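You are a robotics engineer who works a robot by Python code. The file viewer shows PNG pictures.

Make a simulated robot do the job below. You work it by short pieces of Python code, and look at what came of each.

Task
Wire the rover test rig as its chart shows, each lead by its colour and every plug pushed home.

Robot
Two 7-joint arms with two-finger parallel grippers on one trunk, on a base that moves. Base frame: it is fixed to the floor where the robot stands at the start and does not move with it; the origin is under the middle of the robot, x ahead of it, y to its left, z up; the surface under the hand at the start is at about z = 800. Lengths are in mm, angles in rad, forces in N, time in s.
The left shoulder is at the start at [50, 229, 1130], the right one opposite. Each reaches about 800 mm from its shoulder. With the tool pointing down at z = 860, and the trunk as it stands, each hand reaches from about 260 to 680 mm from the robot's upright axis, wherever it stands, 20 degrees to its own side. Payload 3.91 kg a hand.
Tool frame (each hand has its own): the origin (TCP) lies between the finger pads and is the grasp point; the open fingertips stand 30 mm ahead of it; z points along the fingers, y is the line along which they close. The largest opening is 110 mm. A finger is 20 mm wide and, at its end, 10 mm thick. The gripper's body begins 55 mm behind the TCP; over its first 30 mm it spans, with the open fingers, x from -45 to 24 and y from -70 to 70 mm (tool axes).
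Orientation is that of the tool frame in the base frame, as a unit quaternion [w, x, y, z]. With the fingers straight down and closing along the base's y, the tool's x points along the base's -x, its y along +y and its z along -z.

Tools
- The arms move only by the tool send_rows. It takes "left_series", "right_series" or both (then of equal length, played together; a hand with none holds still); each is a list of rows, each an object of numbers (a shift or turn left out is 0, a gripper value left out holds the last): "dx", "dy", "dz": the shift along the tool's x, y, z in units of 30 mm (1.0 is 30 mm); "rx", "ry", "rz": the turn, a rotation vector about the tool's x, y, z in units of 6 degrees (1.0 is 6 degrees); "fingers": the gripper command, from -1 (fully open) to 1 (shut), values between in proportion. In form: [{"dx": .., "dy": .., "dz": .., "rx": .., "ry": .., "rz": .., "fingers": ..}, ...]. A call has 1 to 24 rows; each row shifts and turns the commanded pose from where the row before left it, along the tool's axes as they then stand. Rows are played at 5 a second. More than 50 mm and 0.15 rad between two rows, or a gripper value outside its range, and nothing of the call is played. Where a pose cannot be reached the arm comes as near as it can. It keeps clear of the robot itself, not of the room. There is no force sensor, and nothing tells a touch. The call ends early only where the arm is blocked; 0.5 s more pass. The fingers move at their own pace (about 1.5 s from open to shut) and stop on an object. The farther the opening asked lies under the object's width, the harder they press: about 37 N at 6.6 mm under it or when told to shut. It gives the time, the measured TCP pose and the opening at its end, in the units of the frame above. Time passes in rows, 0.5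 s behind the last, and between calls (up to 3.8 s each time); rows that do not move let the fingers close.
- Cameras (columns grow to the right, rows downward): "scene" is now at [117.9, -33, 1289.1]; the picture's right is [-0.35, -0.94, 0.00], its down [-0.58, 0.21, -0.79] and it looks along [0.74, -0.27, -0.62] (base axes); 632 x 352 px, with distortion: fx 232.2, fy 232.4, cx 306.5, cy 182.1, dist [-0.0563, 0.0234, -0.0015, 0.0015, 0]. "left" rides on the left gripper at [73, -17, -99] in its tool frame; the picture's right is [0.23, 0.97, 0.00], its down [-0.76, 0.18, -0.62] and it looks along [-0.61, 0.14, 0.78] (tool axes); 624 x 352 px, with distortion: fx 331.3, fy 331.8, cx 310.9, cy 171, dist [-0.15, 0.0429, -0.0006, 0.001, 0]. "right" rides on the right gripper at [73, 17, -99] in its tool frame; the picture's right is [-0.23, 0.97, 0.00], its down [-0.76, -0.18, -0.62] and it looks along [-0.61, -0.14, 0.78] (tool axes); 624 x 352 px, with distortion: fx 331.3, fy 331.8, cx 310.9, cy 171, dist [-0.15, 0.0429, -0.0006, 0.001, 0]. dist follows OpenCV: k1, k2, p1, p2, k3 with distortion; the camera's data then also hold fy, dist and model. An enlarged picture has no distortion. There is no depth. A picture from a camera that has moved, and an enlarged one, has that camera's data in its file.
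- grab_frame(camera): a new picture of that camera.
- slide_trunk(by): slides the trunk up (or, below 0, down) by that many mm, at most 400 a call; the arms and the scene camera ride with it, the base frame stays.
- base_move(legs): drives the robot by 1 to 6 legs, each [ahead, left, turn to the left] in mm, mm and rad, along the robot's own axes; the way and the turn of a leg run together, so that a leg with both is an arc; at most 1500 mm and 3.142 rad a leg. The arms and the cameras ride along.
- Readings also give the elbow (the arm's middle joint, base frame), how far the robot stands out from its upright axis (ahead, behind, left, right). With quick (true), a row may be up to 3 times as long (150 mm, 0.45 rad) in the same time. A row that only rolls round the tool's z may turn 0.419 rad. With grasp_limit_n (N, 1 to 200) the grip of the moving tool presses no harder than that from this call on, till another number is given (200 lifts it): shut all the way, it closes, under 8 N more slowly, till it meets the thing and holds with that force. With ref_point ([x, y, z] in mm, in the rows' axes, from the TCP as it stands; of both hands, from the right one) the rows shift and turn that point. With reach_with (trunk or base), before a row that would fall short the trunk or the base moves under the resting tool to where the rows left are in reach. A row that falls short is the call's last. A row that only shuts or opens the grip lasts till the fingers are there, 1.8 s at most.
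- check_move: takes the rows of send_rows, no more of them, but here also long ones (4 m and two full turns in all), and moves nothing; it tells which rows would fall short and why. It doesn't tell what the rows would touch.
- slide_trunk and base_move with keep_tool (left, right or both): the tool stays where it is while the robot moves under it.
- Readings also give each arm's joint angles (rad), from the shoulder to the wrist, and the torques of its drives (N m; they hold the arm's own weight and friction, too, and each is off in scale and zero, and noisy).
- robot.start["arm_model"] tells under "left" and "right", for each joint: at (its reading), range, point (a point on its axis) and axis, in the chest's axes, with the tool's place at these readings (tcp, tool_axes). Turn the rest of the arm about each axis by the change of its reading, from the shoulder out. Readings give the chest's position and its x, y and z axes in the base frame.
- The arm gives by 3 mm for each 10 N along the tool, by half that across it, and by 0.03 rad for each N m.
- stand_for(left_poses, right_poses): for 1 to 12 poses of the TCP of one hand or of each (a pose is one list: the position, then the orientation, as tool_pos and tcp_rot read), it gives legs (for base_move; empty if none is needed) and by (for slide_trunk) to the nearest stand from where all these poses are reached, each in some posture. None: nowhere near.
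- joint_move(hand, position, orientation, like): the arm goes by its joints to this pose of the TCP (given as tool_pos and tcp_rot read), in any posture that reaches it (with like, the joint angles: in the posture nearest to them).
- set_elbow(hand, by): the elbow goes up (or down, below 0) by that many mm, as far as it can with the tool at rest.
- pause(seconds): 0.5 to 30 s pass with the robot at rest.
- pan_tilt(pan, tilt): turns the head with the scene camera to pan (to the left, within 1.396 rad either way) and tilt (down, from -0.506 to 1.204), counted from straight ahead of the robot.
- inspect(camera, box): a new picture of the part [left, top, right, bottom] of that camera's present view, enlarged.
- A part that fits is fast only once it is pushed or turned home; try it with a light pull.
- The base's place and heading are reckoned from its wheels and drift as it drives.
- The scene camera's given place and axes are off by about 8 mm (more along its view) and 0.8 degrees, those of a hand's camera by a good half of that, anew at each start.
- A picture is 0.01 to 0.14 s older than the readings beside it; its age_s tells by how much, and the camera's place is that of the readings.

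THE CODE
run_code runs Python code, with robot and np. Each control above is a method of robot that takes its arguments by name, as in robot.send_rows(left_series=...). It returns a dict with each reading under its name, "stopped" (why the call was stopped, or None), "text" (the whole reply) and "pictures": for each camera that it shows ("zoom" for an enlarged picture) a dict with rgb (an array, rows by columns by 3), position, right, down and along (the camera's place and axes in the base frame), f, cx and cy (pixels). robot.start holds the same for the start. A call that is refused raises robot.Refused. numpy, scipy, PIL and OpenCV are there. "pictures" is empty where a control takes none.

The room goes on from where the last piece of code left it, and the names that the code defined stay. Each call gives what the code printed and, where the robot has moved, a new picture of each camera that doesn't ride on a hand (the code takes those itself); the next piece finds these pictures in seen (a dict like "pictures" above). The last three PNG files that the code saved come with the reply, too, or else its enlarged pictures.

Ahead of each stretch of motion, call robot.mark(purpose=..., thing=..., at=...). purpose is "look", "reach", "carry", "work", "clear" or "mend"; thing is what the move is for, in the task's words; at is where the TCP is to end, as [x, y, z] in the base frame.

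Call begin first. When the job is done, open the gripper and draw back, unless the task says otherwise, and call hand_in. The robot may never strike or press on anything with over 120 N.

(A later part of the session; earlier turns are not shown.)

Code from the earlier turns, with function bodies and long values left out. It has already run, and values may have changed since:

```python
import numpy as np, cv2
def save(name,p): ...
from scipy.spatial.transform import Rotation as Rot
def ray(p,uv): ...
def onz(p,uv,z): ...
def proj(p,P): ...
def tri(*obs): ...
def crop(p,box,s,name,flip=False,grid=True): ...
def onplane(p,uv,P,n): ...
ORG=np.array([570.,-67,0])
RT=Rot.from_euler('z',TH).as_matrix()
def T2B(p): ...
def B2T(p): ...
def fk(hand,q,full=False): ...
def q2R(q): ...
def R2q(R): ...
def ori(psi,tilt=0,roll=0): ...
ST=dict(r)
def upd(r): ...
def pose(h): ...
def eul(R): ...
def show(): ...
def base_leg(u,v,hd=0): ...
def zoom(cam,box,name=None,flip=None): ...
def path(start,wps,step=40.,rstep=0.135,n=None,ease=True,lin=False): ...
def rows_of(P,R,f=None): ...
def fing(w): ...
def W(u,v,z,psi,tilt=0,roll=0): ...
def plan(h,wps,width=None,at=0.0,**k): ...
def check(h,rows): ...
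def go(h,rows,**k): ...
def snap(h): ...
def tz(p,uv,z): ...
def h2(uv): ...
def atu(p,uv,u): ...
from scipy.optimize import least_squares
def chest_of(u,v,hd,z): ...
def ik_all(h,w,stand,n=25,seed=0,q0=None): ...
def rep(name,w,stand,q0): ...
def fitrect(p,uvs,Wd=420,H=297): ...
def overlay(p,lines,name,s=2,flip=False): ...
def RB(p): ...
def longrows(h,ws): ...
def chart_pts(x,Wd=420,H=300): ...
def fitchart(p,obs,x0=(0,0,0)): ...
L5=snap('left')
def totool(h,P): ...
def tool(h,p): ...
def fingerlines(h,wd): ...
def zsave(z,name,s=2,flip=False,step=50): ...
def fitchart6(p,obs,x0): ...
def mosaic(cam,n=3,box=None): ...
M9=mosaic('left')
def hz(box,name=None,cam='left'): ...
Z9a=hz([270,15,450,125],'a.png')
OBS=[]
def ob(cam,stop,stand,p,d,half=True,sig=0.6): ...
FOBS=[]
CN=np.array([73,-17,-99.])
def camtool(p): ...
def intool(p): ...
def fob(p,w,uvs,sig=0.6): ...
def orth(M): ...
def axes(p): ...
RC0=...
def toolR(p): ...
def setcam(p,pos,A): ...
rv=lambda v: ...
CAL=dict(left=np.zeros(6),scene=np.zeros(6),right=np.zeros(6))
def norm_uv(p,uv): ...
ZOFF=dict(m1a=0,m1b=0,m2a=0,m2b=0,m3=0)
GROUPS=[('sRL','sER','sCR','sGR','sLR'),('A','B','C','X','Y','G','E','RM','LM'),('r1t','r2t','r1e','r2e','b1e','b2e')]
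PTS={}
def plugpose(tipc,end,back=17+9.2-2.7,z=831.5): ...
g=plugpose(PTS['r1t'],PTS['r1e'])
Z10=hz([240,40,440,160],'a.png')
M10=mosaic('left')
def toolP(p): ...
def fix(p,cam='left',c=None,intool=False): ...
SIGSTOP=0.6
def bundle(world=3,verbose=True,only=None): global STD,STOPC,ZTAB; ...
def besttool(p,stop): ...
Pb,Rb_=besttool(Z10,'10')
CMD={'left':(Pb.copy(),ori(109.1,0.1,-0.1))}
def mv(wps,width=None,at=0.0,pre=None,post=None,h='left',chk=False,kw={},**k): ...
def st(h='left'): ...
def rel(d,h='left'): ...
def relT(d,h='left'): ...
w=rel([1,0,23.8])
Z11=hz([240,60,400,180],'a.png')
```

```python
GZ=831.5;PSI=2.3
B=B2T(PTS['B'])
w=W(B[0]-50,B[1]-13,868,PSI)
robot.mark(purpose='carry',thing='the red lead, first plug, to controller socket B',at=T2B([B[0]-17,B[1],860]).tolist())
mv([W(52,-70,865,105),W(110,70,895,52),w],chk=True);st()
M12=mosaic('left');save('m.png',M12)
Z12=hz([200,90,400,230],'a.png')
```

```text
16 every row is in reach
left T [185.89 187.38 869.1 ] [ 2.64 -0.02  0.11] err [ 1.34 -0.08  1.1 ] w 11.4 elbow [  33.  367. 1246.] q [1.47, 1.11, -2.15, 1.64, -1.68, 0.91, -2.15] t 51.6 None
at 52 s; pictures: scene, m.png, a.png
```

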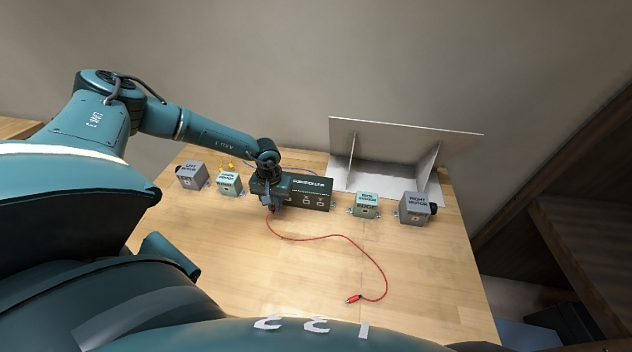

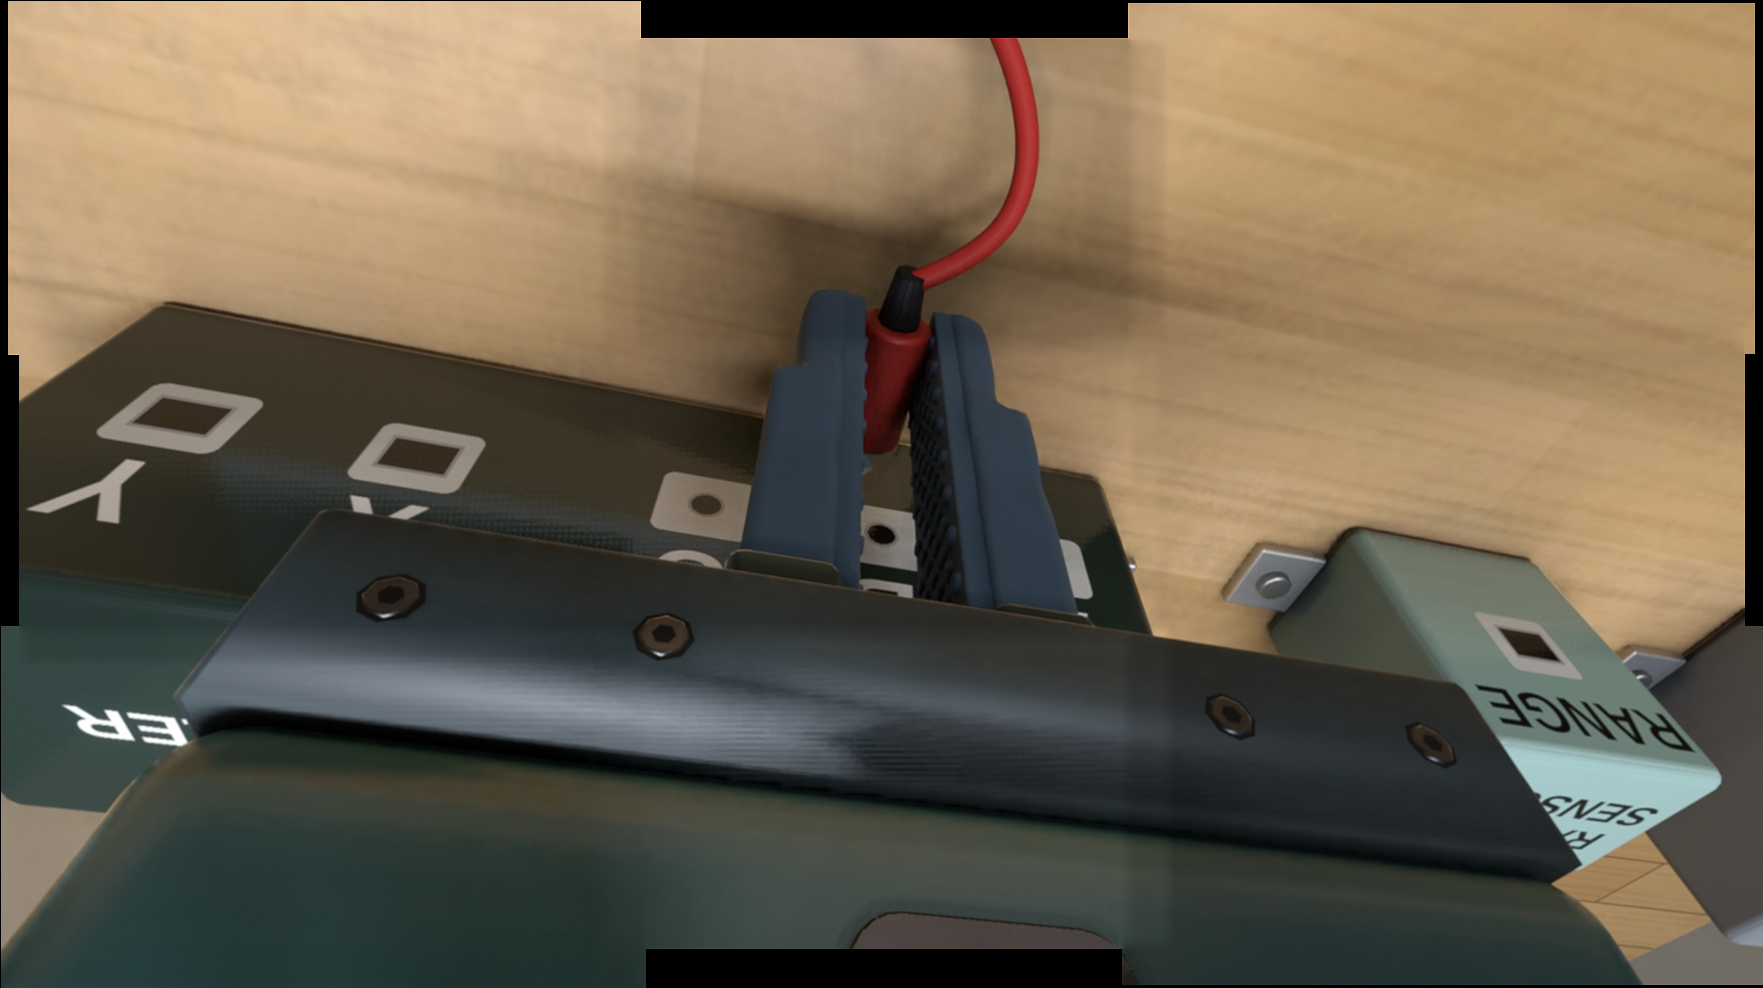

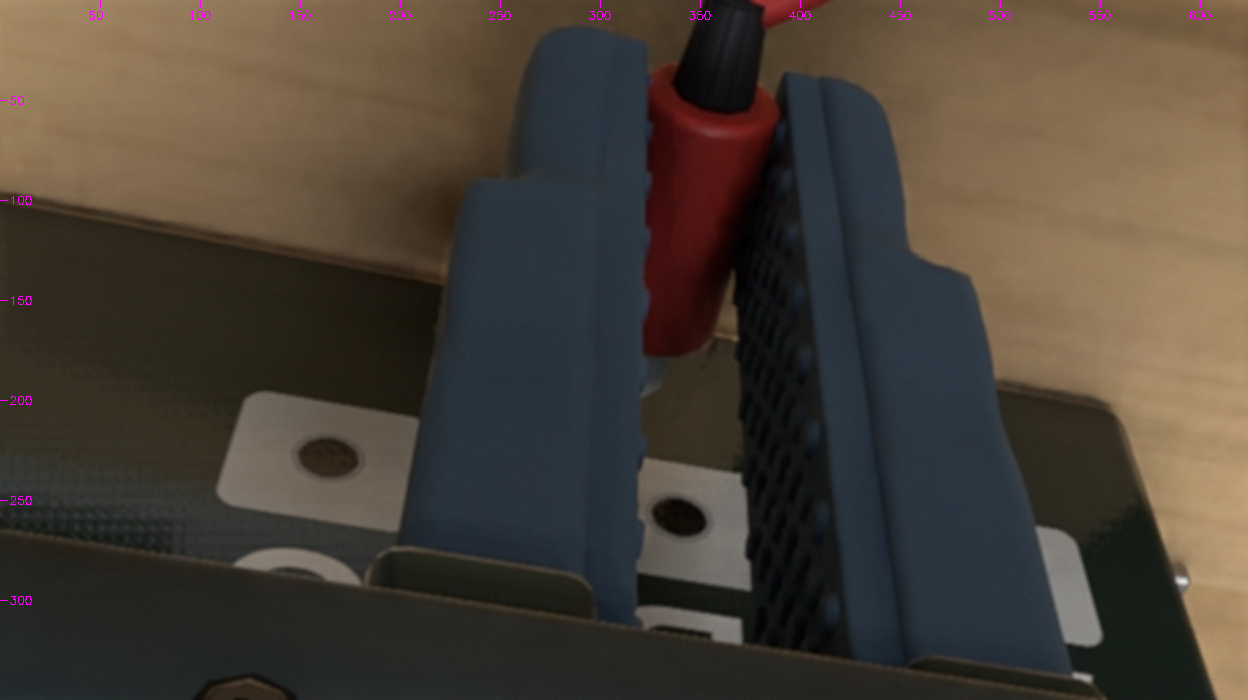

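```python
ob('left','12',3,Z12,dict(B=(679,517),C=(328,457)),sig=0.7)
ob('left','12',3,M12,dict(X=(417,458.5),Y=(181,418.5),G=(1530,646),sGR=(1273,584)),False,1.0)
ob('left','11',3,Z11,dict(r2e=(1138,278),m1b=(960,286),m1a=(527,47)),sig=1.8)
bundle(only=['A','B','C','X','Y','G','sGR','r1t'])
Pb,Rb_=besttool(Z12,'12');print(B2T(Pb),eul(Rb_),'B in tool',Rb_.T@(PTS['B']-Pb),'cmd',B2T(CMD['left'][0]))
def plug_lines(tip,d,r=7,L=27.3,pin=9.2,rp=2.7,c=(0,255,0)):
    tip=np.array(tip,float);d=np.array(d,float);d/=np.linalg.norm(d);a=np.cross(d,[0,0,1]);a/=np.linalg.norm(a);b=np.cross(d,a)
    ring=lambda s,r:[tip-d*s+r*(a*np.cos(t)+b*np.sin(t)) for t in np.linspace(0,2*np.pi,17)]
    return [(ring(pin,r),c),(ring(pin+L,r),c),(ring(2.2,rp),c),(ring(pin+L+9.6,2.6),c),([tip,tip-d*46],c)]
ZP=hz([270,85,370,185])
overlay(fix(ZP,intool=True),plug_lines([-25.7,0,24.6],[-1,0,0]),'a.png',2)
d=B2T(PTS['A'])-B2T(PTS['Y']);print(np.degrees(np.arctan2(-d[0],d[1])))
f12=fix(M12);print([B2T(onplane(f12,uv,PTS['B'],RT@[1,0.04,0])) for uv in[(170,303),(750,414),(1090,475)]])
```

```text
cost 46.9 table z 799.92 +- 1.0 finger [-0.12  1.04 -0.02] stands {}
left [ -2.01   0.71  -9.25 -16.17   4.61   4.18] +- [0.28 0.46 0.76 2.44 1.68 1.66]
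scene [ 1.4   0.05  5.13 -5.84 -9.6  -0.22] +- [2.57 2.93 1.54 3.85 3.32 2.3 ]
A [229.47 239.27 840.39] +- [0.93 0.72 1.12]
B [231.22 199.02 840.33] +- [0.86 0.54 1.11]
C [232.93 159.12 840.18] +- [0.8  0.51 1.1 ]
G [224.99 374.43 840.31] +- [1.12 1.05 1.08]
X [235.58  98.96 840.46] +- [0.76 0.58 1.1 ]
Y [237.52  54.   840.35] +- [0.75 0.7  1.09]
r1t [ 39.9  -56.15 806.89] +- [0.42 0.63 1.03]
sGR [252.66 331.16 804.12] +- [0.99 0.81 1.11]
   big ('finger', [-10.0, 55.25, 30.0], [-0.4, 4.8])
   big ('finger', [-10.0, 14.0, 30.0], [1.0, -3.1])
[185.36 187.44 868.71] [ 2.56 -0.04  0.07] B in tool [-46.35   9.49  28.36] cmd [184.55 187.46 868.  ]
2.485735622819673
[array([238.01,  29.17, 803.36]), array([232.6 , 164.4 , 804.48]), array([228.85, 258.23, 803.38])]
at 52 s; pictures: a.png
```

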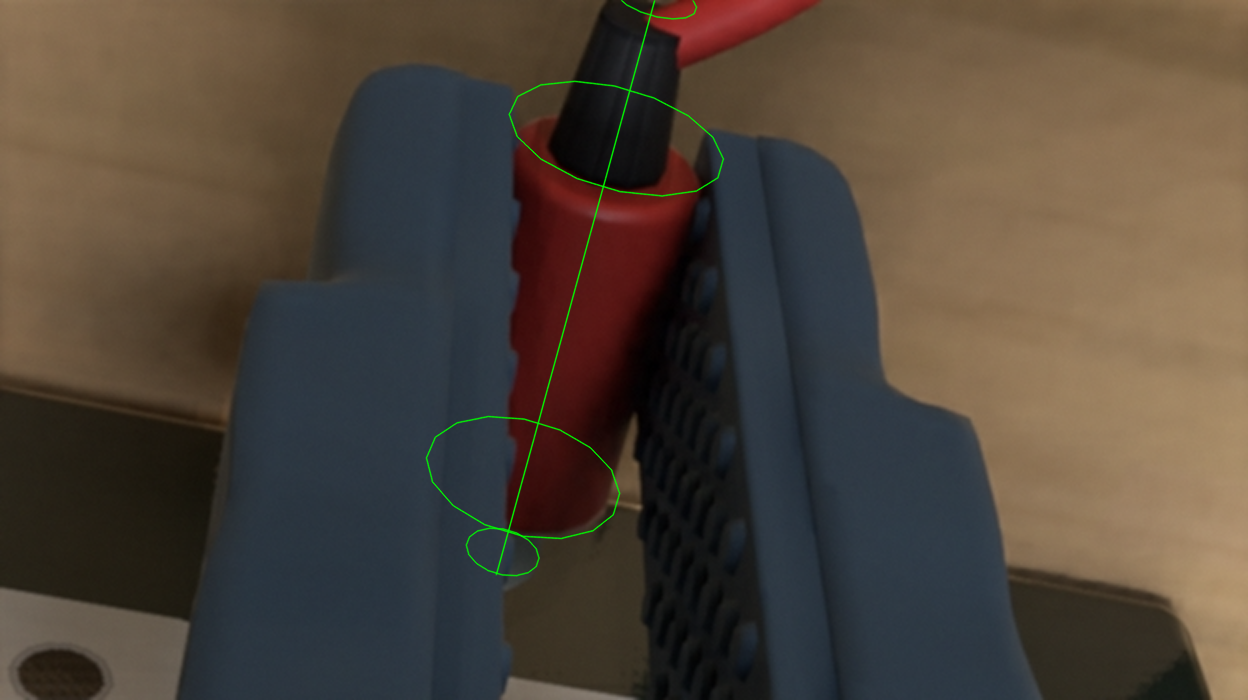

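```python
def nuv(p,uv): return norm_uv(p,h2(uv))*145
print('plug in the grip then and now',nuv(Z11,(633,165)),nuv(Z11,(610,307)),nuv(Z11,(560,591)),'|',nuv(ZP,(605,186)),nuv(ZP,(540,535)))
TIP=np.array([-26.2,0,24.6])
def align(sock,Pb,Rb,gap,psi=None,tip=None):
    # commanded pose that puts the pin 'gap' mm before the socket, carrying over the present offset between command and truth
    tip=TIP if tip is None else tip
    Pc,Rc=CMD['left'];Rt=ori(PSI if psi is None else psi);dR=Rt@Rb.T
    Pt=sock+Rt@[gap,0,0]-Rt@tip
    return (Pc+Pt-Pb,dR@Rc)
PSI=2.45
w=align(PTS['B'],Pb,Rb_,4.0);print(B2T(w[0]),eul(w[1]))
robot.mark(purpose='carry',thing='the red lead, first plug, to controller socket B',at=w[0].tolist())
mv([w],step=12);st()
Z13=hz([225,100,385,210],'a.png');M13=mosaic('left');save('m.png',M13['rgb'][250:750])
ZS13=zoom('scene',[250,180,310,225]);zsave(ZS13,'b.png')
```

```text
plug in the grip then and now [  4.77 -37.18] [  3.   -26.27] [-0.84 -4.46] | [  2.81 -26.38] [-1.29 -4.34]
[200.23 197.75 864.22] [ 2.19  0.04 -0.07]
left T [201.52 197.3  864.1 ] [ 2.53 -0.02  0.11] err [ 1.28 -0.45 -0.12] w 11.4 elbow [  36.  366. 1239.] q [1.45, 1.09, -2.13, 1.56, -1.63, 0.91, -2.23] t 52.7 None
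at 53 s; pictures: scene, a.png, m.png, b.png
```

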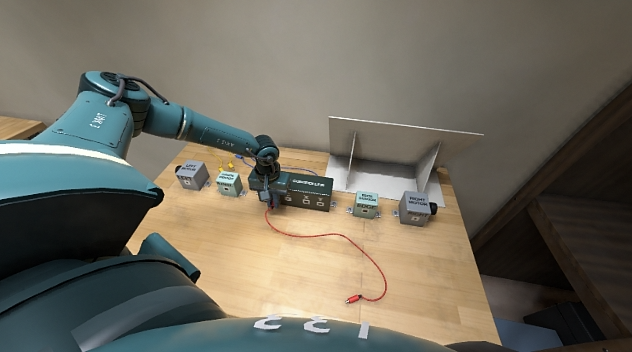

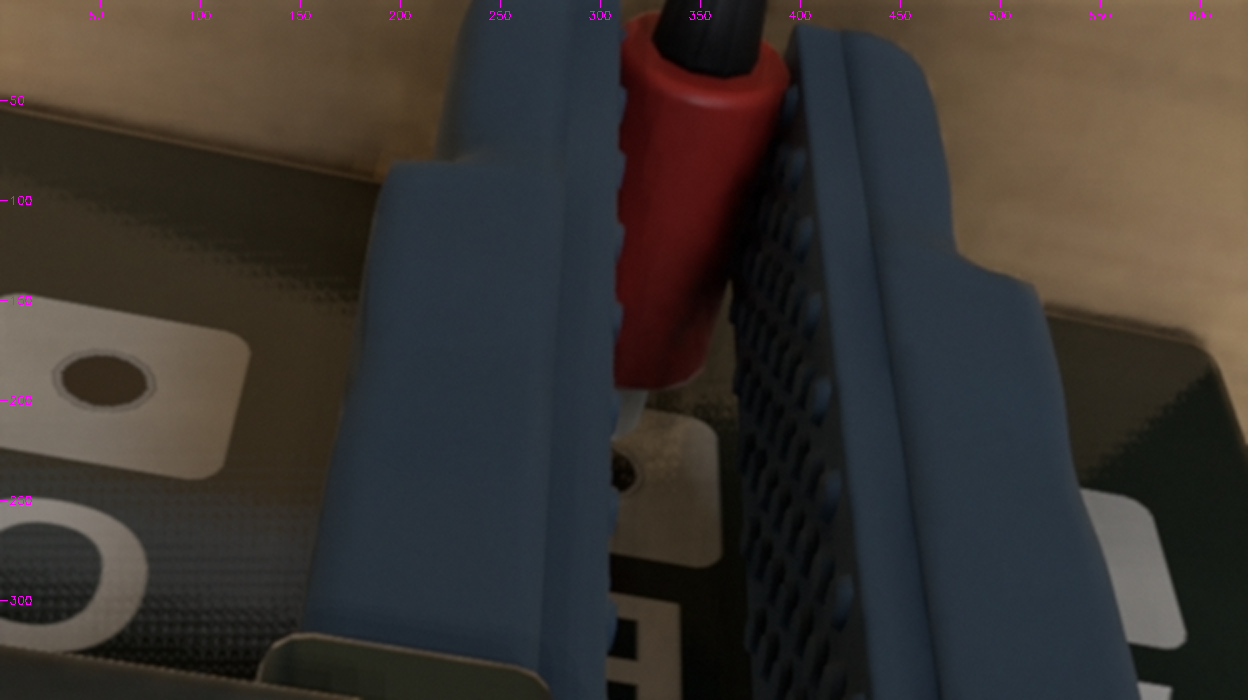

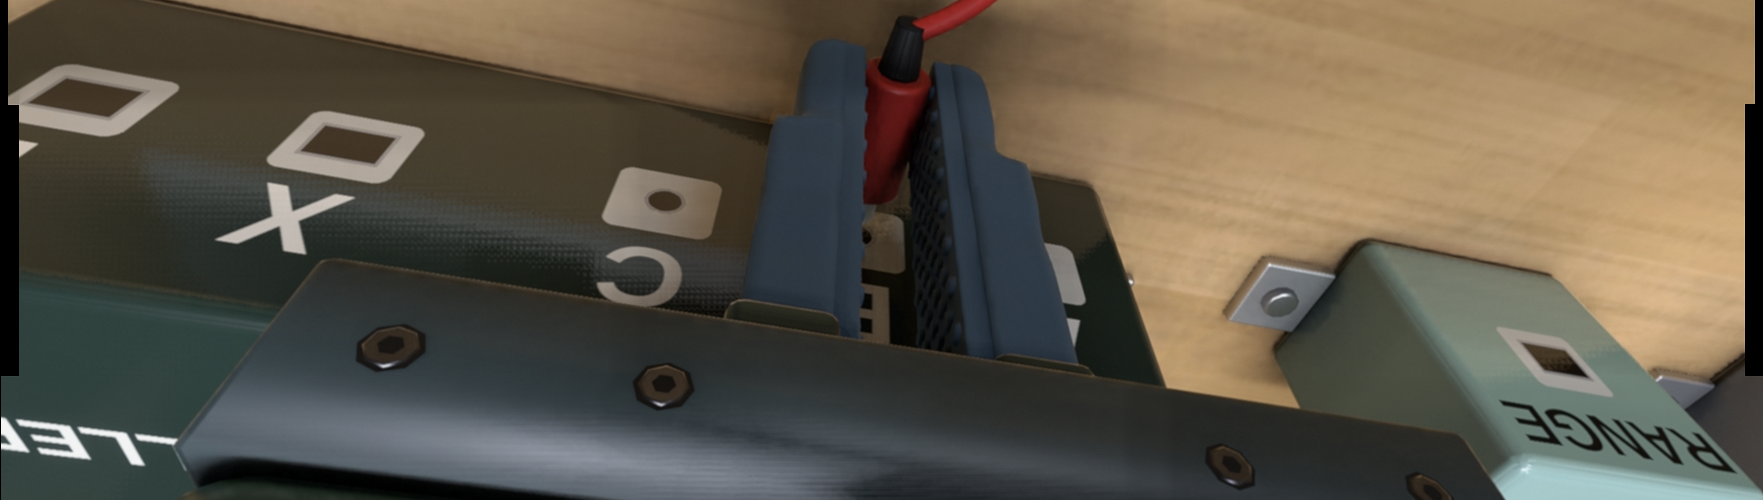

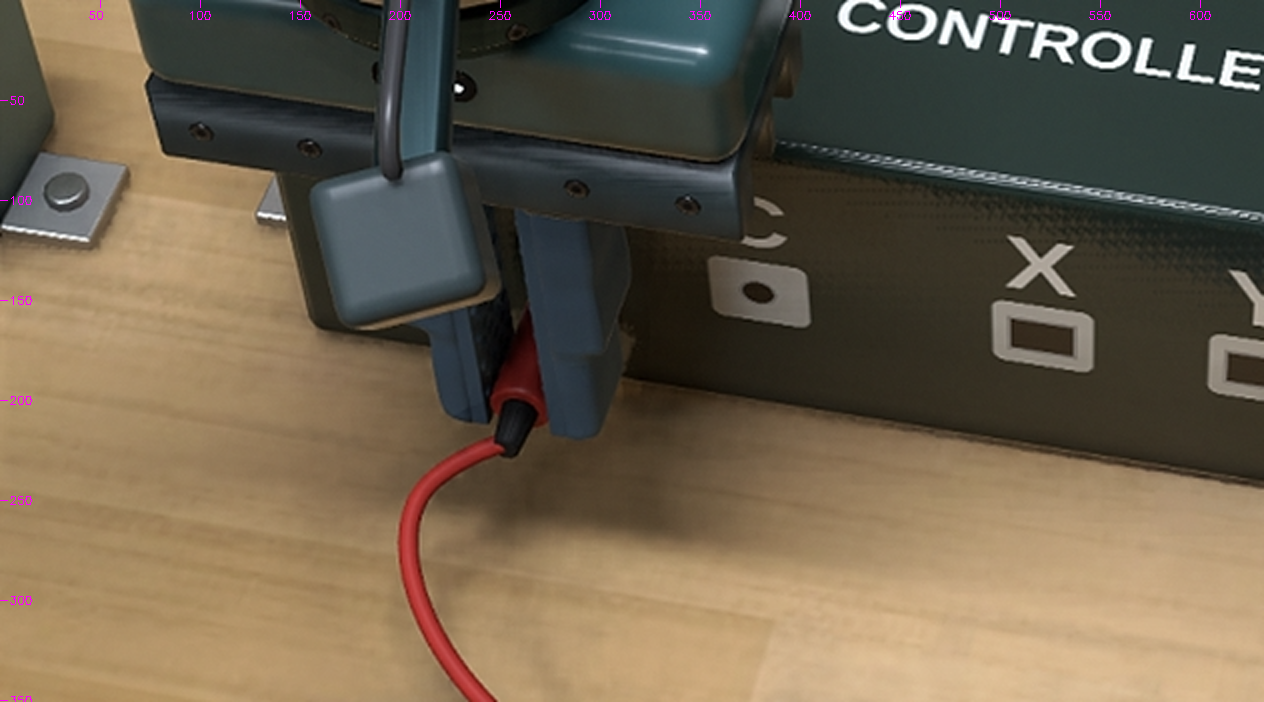

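```python
ob('left','13',3,Z13,dict(C=(104,380.5)),sig=0.7)
ob('left','13',3,M13,dict(X=(345.5,397),Y=(92,350.5),G=(1556,612),sGR=(1279,550)),False,1.0)
ob('scene','s13',3,ZS13,dict(C=(759,292),X=(1043,336),sGR=(66,189)),sig=1.0)
bundle(only=['A','B','C','X','Y'])
Pb,Rb_=besttool(Z13,'13');sb=Rb_.T@(PTS['B']-Pb);print(B2T(Pb),eul(Rb_),'B in tool',sb,'cmd',B2T(CMD['left'][0]))
# plug in the grip, from where it lay on the table
P11,R11=besttool(Z11,'11');print('plug at grasp',[R11.T@(PTS[k]-P11) for k in('r1t','r1e')])
ring=lambda c,r:[np.array(c)+r*np.array([0,np.cos(t),np.sin(t)]) for t in np.linspace(0,2*np.pi,25)]
ZP=hz([285,140,345,185])
overlay(fix(ZP,intool=True),plug_lines(TIP,[-1,0,0],r=6.5,L=25)+[(ring(sb,3.4),(255,0,255))],'a.png',2)
```

```text
cost 56.7 table z 799.46 +- 0.95 finger [-0.13  1.03 -0.02] stands {}
left [ -2.06   0.74  -9.14 -15.91   4.93   4.16] +- [0.27 0.44 0.74 2.33 1.59 1.59]
scene [ 0.57  0.08  5.22 -6.42 -8.78 -1.  ] +- [2.48 2.88 1.49 3.78 3.2  2.21]
A [229.42 239.55 839.59] +- [0.83 0.64 1.03]
B [231.17 199.17 839.54] +- [0.76 0.44 1.02]
C [232.87 159.22 839.37] +- [0.7  0.41 1.01]
X [235.52  98.93 839.74] +- [0.66 0.51 1.  ]
Y [237.42  54.51 839.43] +- [0.65 0.65 1.01]
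   big ('finger', [-10.0, 55.25, 30.0], [-0.3, 4.8])
   big ('finger', [-10.0, 14.0, 30.0], [1.0, -3.1])
[200.75 197.63 864.41] [2.52 0.   0.01] B in tool [-30.46   0.19  24.88] cmd [200.23 197.75 864.22]
plug at grasp [array([-24.62,   0.57,  25.  ]), array([18.36,  0.09, 25.4 ])]
at 53 s; pictures: a.png
```

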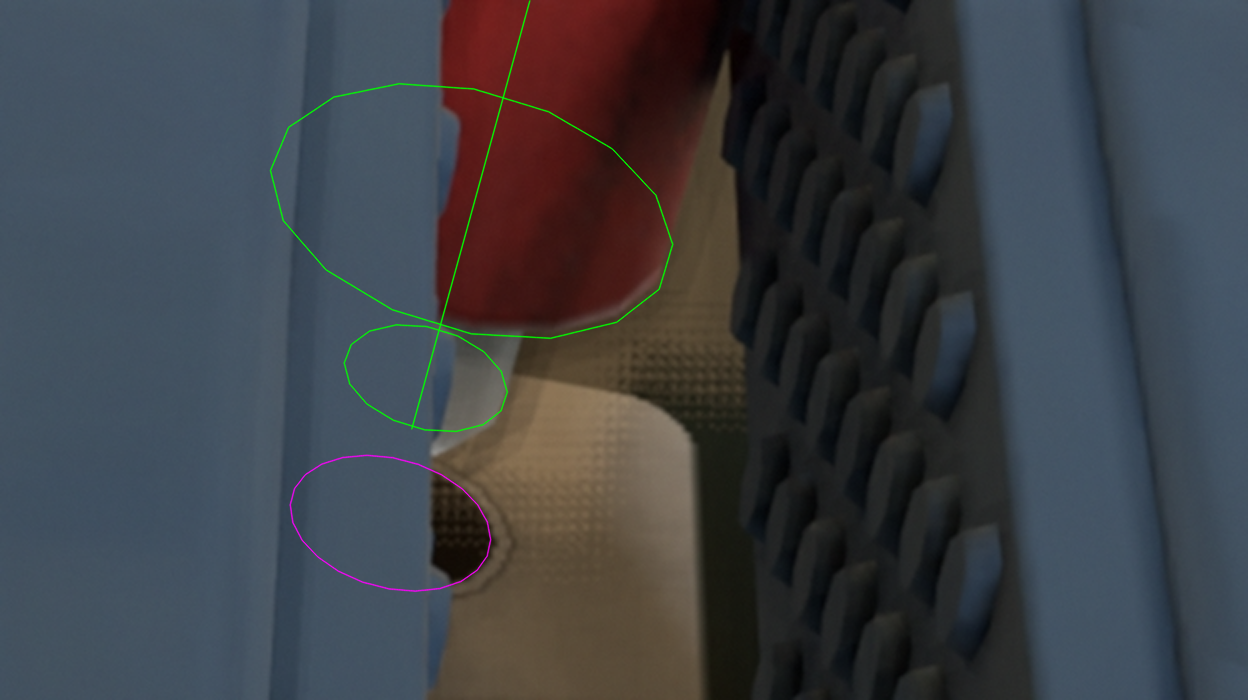

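```python
w=rel([-16.5,0.1,0])
robot.mark(purpose='work',thing='the red plug, home into controller socket B',at=w[0].tolist())
tq0=np.array(ST['left_joint torques'])
mv([w],n=5);st();print(np.array(ST['left_joint torques'])-tq0)
def force(dt,h='left'):
    P,R,pts,ax=fk(h,ST[h+'_joint angles'],True);A=np.array(ST['chest axes']).T
    J=np.cross(ax,(P+R@[0,0,25]-pts)/1000);F=np.linalg.lstsq(J,dt,rcond=None)[0];return RT.T@A@F
print('force',force(np.array(ST['left_joint torques'])-tq0))
Z14=hz([225,100,385,210],'a.png');M14=mosaic('left');save('m.png',M14['rgb'][200:700])
ZP=hz([285,125,345,170],'b.png')
```

```text
left T [209.86 198.26 864.8 ] [ 2.17 -0.79 -0.12] err [-6.86 -0.22  0.57] w 11.4 elbow [  36.  357. 1239.] q [1.44, 1.07, -2.11, 1.5, -1.58, 0.92, -2.3] t 54.0 None
[ 2.95 -0.64  2.2  -4.35 -1.56 -1.71 -0.01]
force [14.06 -0.14 -7.21]
at 54 s; pictures: scene, a.png, m.png, b.png
```

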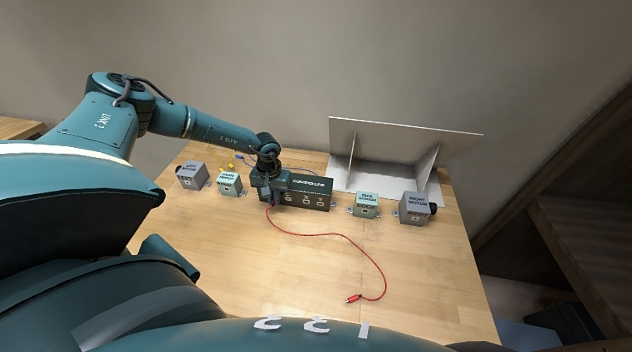

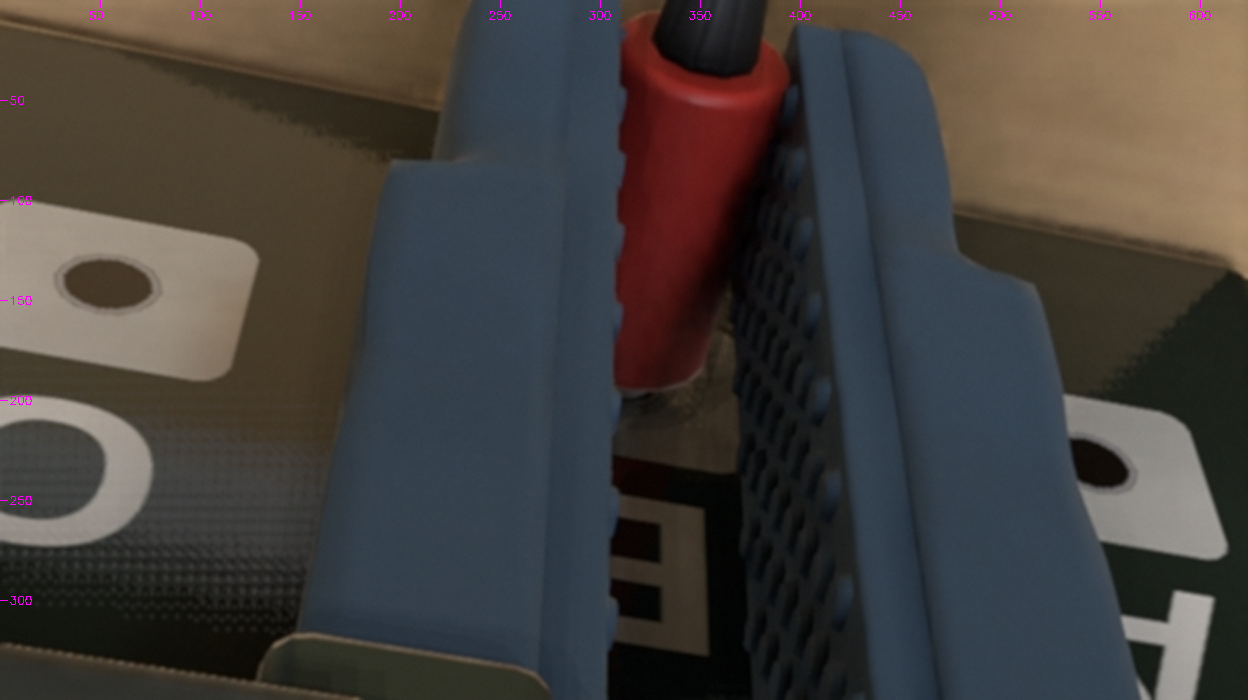

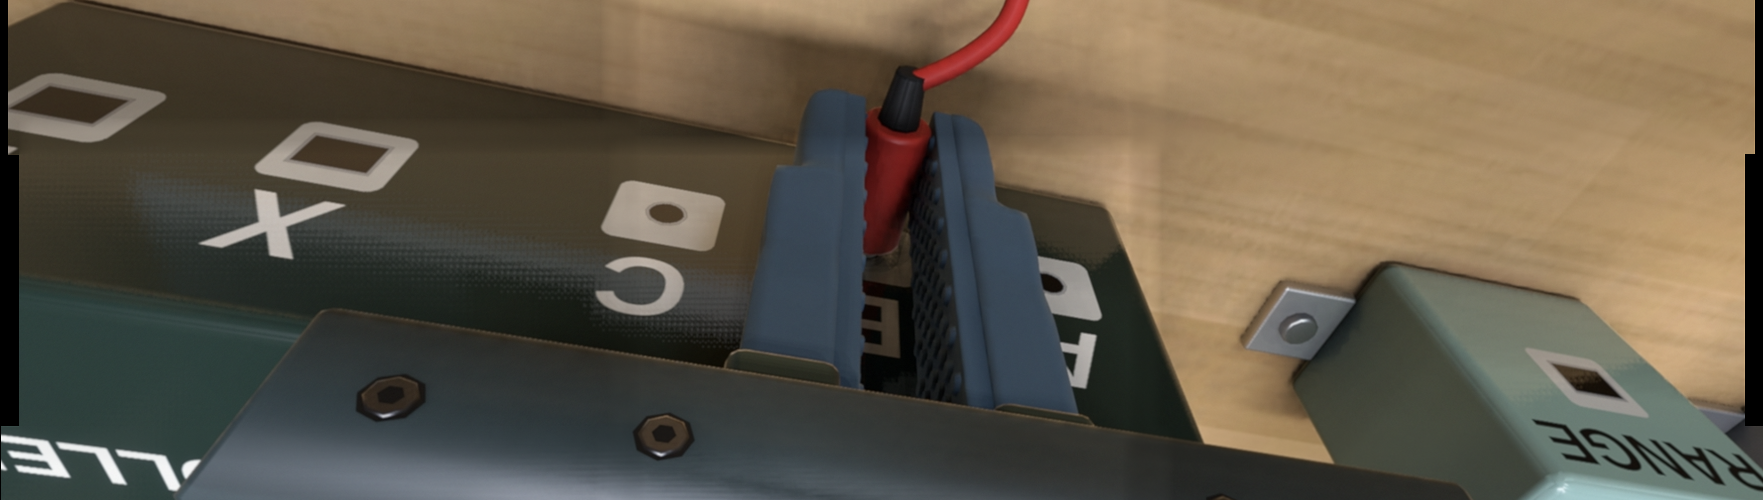

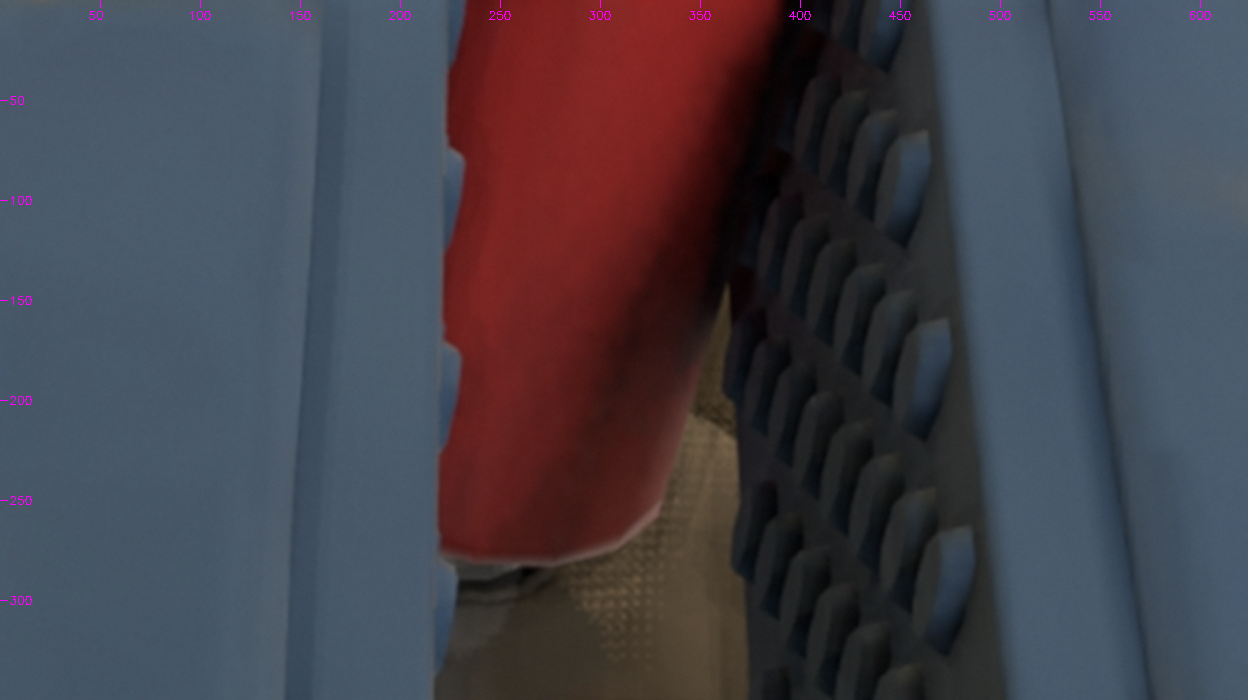

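```python
def pnp(obs,p0):
    # tool pose from known points seen by the left camera; obs: list of (picture, name, uv)
    P0,R0_=toolP(p0),toolR(p0);N=[norm_uv(p,uv) for p,k,uv in obs]
    def f(x):
        R=R0_@rv(x[3:]/1000);c=P0+x[:3]+R@(CN+RC0@CAL['left'][:3]);A=R@RC0@rv(CAL['left'][3:]/1000);o=[]
        for (p,k,uv),n_ in zip(obs,N):
            q=A.T@((PTS[k] if isinstance(k,str) else k)-c);o.append((q[:2]/q[2]-n_)*p['f']/1.2)
        return np.concatenate(o+[x/[1,1,1,1.5,1.5,1.5]])
    s=least_squares(f,np.zeros(6));print('pnp',s.x,np.round(s.fun[:-6],1));return P0+s.x[:3],R0_@rv(s.x[3:]/1000)
Pb,Rb_=pnp([(Z14,'C',h2((108,283))),(M14,'X',(337,357)),(M14,'Y',(71,307)),(M14,'G',(1586,582)),(M14,'sGR',(1298,527))],Z14)
print(B2T(Pb),eul(Rb_),Rb_.T@(PTS['B']-Pb))
w=rel([-6,0,0])
robot.mark(purpose='work',thing='the red plug, home into controller socket B',at=w[0].tolist())
mv([w],n=3);st();print(np.array(ST['left_joint torques'])-tq0)
print('force',force(np.array(ST['left_joint torques'])-tq0))
Z15=hz([225,100,385,210],'a.png')
```

```text
pnp [ 1.07  0.51  0.33 -0.73 -0.17 -0.5 ] [-0.3  0.2  0.3 -0.8  0.2  0.6  0.6  0.  -0.7  0.2]
[210.63 198.49 865.03] [ 2.19 -0.76 -0.05] [-20.88  -0.08  25.22]
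left T [215.86 198.95 863.8 ] [ 2.28 -0.94  0.09] err [-6.85  0.24 -0.44] w 11.4 elbow [  40.  356. 1239.] q [1.43, 1.06, -2.11, 1.48, -1.56, 0.93, -2.31] t 54.8 None
[ 4.72 -0.66  3.58 -5.27 -1.8  -2.17  0.01]
force [17.12 -0.27 -5.55]
at 55 s; pictures: scene, a.png
```

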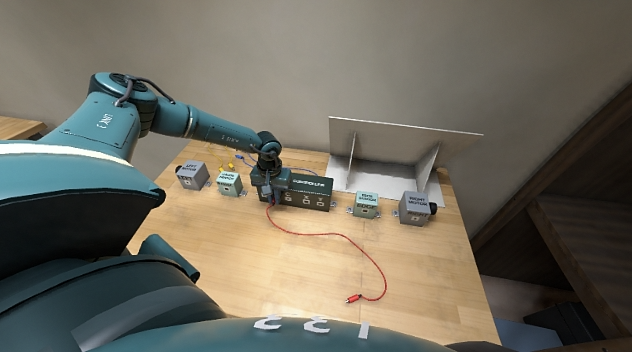

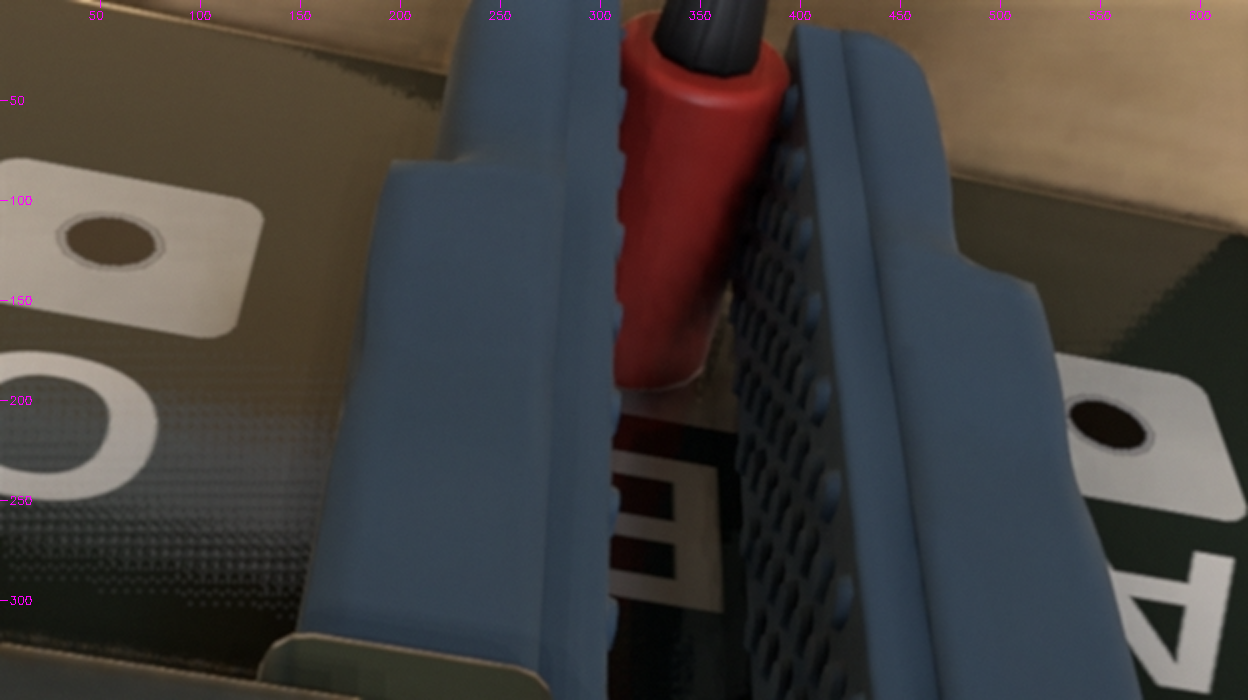

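```python
def blob(p,P,dark=True,r=4.0,nrm=None):
    # centre of a socket's hole near the projection of P, by the grey level in the face's plane
    f=fix(p);n=RT@np.array([np.cos(np.radians(PSI)),np.sin(np.radians(PSI)),0]);a=np.cross([0,0,1],n)
    s=np.arange(-7,7.01,0.1);A,Z=np.meshgrid(s,s);Q=P+A[...,None]*a+Z[...,None]*np.array([0,0,1.])
    q=(Q-f['position'])@axes(f);U=(q[...,0]/q[...,2]*f['f']+f['cx']).astype(np.float32);V=(q[...,1]/q[...,2]*f['f']+f['cy']).astype(np.float32)
    g=cv2.remap(cv2.cvtColor(p['rgb'],cv2.COLOR_RGB2GRAY).astype(np.float32),U,V,cv2.INTER_LINEAR)
    th=(np.percentile(g,5)+np.percentile(g,70))/2;nl,lab,stt,cen=cv2.connectedComponentsWithStats((g<th).astype(np.uint8))
    i=1+np.argmin([np.hypot(*(c-70))+(1e3 if t[4]<800 else 0) for c,t in zip(cen[1:],stt[1:])]);c=cen[i]
    return tuple(proj(f,P+a*(c[0]/10-7)+np.array([0,0,c[1]/10-7])))
def where(p,names,target):
    Pb,Rb=pnp([(p,k,blob(p,PTS[k])) for k in names],p);print(B2T(Pb),eul(Rb),target,'in tool',Rb.T@(PTS[target]-Pb));return Pb,Rb
Z15=hz([205,100,405,210]);where(Z15,'AC','B')
robot.mark(purpose='work',thing='the red plug, home into controller socket B',at=rel([-3,0,0])[0].tolist())
mv([rel([-3,0,0])],n=1);st();print('force',force(np.array(ST['left_joint torques'])-tq0))
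Z16=hz([205,100,405,210],'a.png');where(Z16,'AC','B')
```

```text
pnp [-0.84 -0.01  1.16  0.11  0.   -0.22] [ 0.6 -0.2 -0.6  0.2]
[214.33 198.7  865.45] [ 2.31 -0.92  0.08] B in tool [-17.25  -0.25  25.64]
left T [216.14 199.05 863.8 ] [ 2.28 -1.52  0.12] err [-9.57  0.22 -0.44] w 11.4 elbow [  41.  354. 1236.] q [1.43, 1.05, -2.1, 1.46, -1.55, 0.93, -2.33] t 55.2 None
force [22.53  0.44 -6.54]
pnp [-0.9  -0.02  0.86  0.25  0.02 -0.4 ] [ 0.6 -0.4 -0.6  0.4]
[214.65 198.74 865.5 ] [ 2.25 -1.49  0.12] B in tool [-17.19  -0.27  25.53]
at 55 s; pictures: scene, a.png
```

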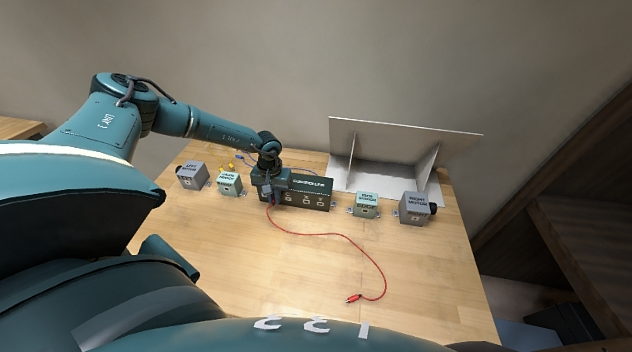

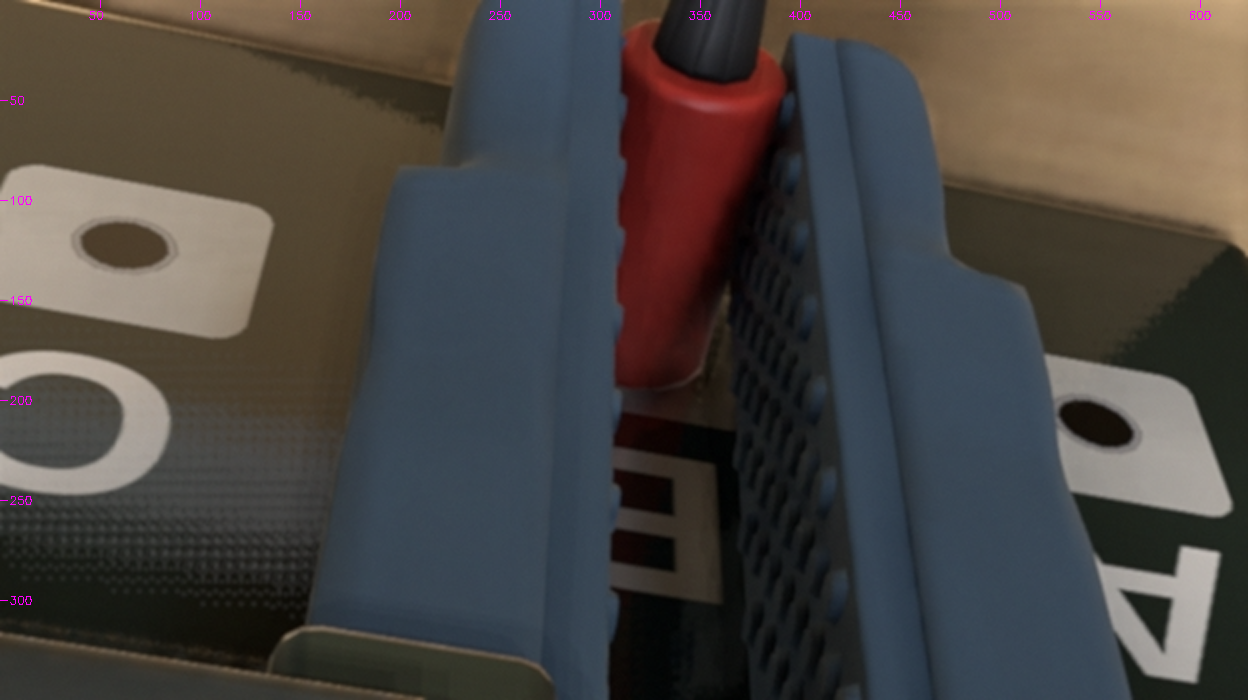

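```python
w=rel([14.2,0,0])
robot.mark(purpose='work',thing='the red plug in socket B, light pull',at=w[0].tolist())
mv([w],n=3);st();print('force',force(np.array(ST['left_joint torques'])-tq0))
Z17=hz([205,100,405,210],'a.png');where(Z17,'AC','B')
ZR2=zoom('scene',[325,280,385,320]);zsave(ZR2,'b.png')
```

```text
left T [213.68 198.84 863.9 ] [ 2.28  0.13 -0.1 ] err [ 2.16  0.55 -0.33] w 11.4 elbow [  36.  360. 1240.] q [1.44, 1.07, -2.11, 1.51, -1.6, 0.91, -2.28] t 55.9 None
force [-3.12 -0.66  2.99]
pnp [-0.43  0.3   1.13  0.08 -0.02 -0.22] [ 0.6 -0.1 -0.5  0.2]
[213.82 198.79 864.9 ] [ 2.36  0.14 -0.13] B in tool [-17.29  -0.27  25.41]
at 56 s; pictures: scene, a.png, b.png
```

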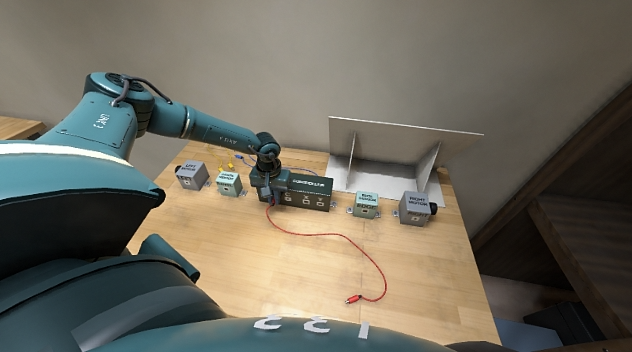

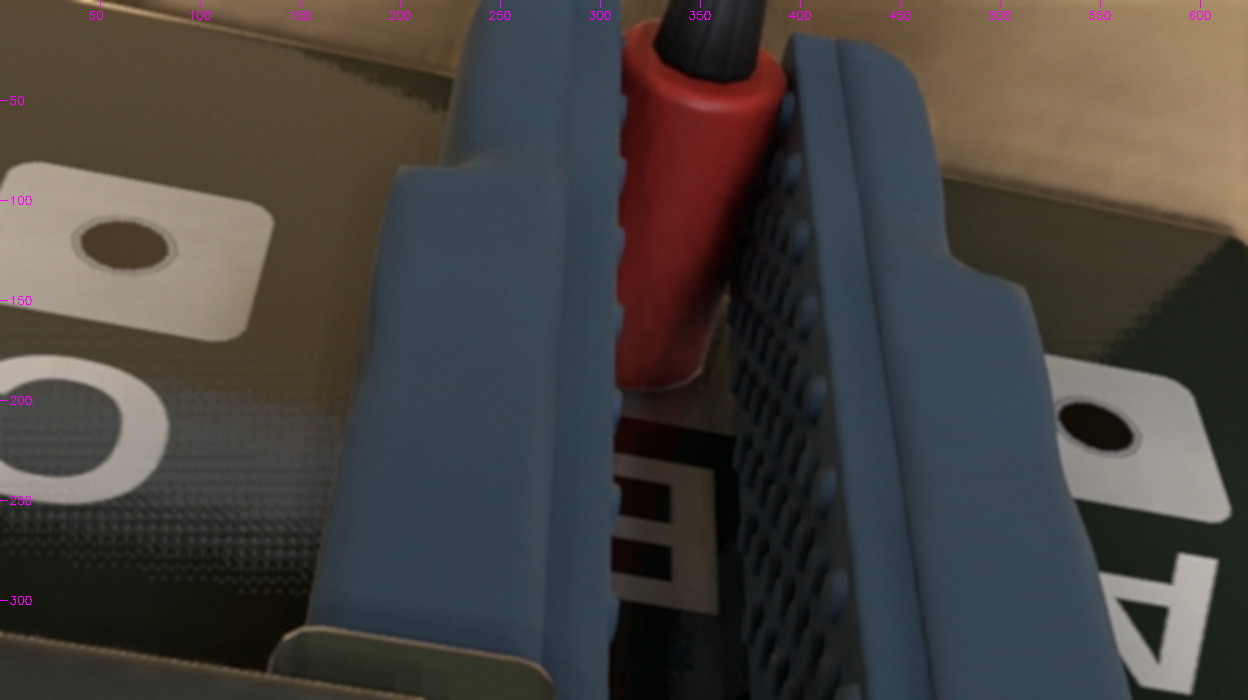

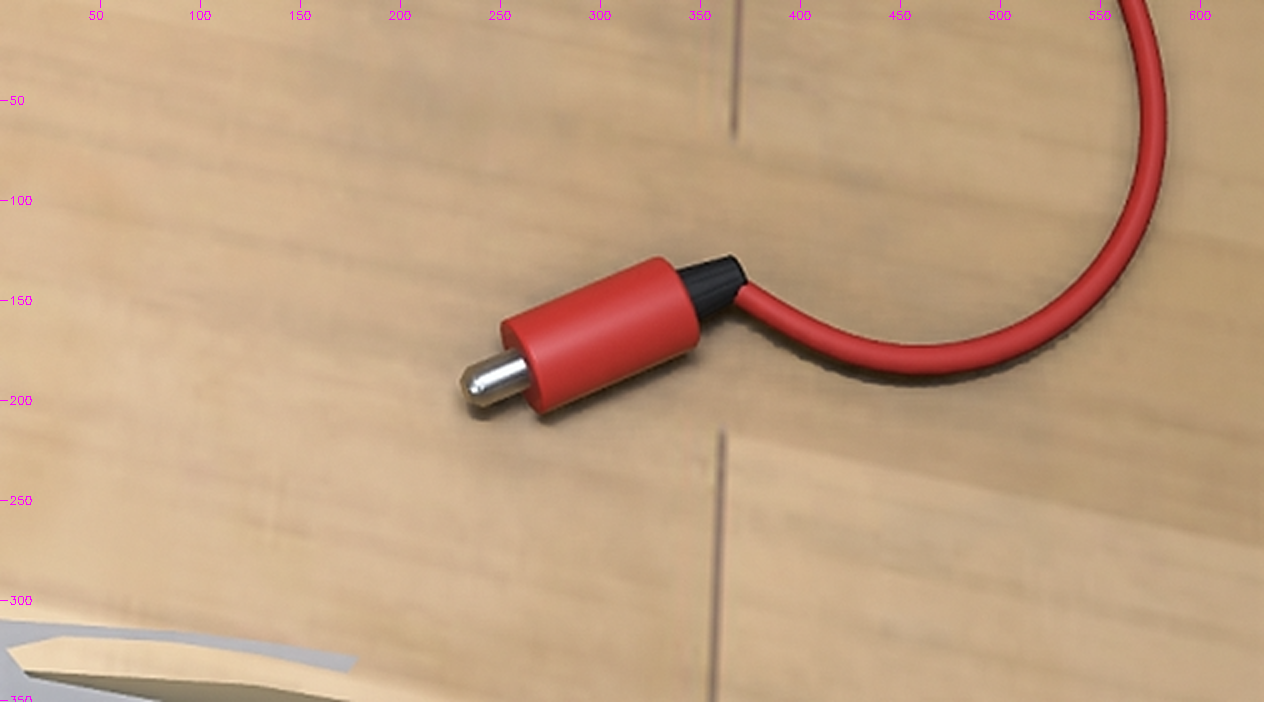

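```python
def sfix(p): return fix(p,'scene')
f=sfix(ZR2);off=np.mean([PTS[k]-onz(f,h2(uv),ZTAB) for k,uv in dict(m1b=(734,135),m2a=(722,432)).items()],0);print('off',off)
t2,e2=onz(f,h2((479,386)),806.4)+off,onz(f,h2((738,271)),806.4)+off
g=plugpose(t2,e2,back=24);print(g,np.linalg.norm(t2-e2))
x,y,a=ST['robot x, y, heading'];Rb3=Rot.from_euler('z',a).as_matrix()
def toR(P): return Rb3.T@(P-[x,y,0])
for a9,a10,a5 in[((1500,440),(1595,513),(378,166)),((1578,541),(1697,637),(331,170))]:
    X,e=tri((fix(M9),a9),(fix(M10),a10),(fix(L5),h2(a5)));print(toR(X),B2T(X),e)
X,e=tri((fix(M9),(1224,545)),(fix(M10),(1276,612)));print('left plate',toR(X),B2T(X),e)
lines=[([RB([0,0,0]),RB([0,0,1100])],(255,0,0))]
for z,c in((500,(255,255,0)),(770,(0,255,0))):
    for yy in(-130,130): lines.append(([RB([-70,yy-70,z]),RB([130,yy-70,z]),RB([130,yy+70,z]),RB([-70,yy+70,z]),RB([-70,yy-70,z])],c))
overlay(fix(L5),lines,'a.png',2)
overlay(fix(M9),lines,'b.png',1)
print([tz(fix(M9),uv,800) for uv in[(1700,5),(1130,545)]])
```

```text
off [0.17 0.21 0.02]
(np.float64(-8.79786643086615), np.float64(-85.0245721340779), 831.5, np.float64(125.2490003993056)) 42.915853490440746
[ 33.55 -72.31 681.18] [-328.79 -107.74  681.18] [0.2, 1.1, 1.0]
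[ 16.77 -70.21 742.87] [-343.74  -99.82  742.87] [0.3, 0.6, 0.6]
left plate [  9.29  77.41 646.57] [-298.31   40.83  646.57] [1.2, 1.2]
[array([ -98.9 , -225.94,  800.  ]), array([-107.99,  -17.67,  800.  ])]
at 56 s; pictures: a.png, b.png
```

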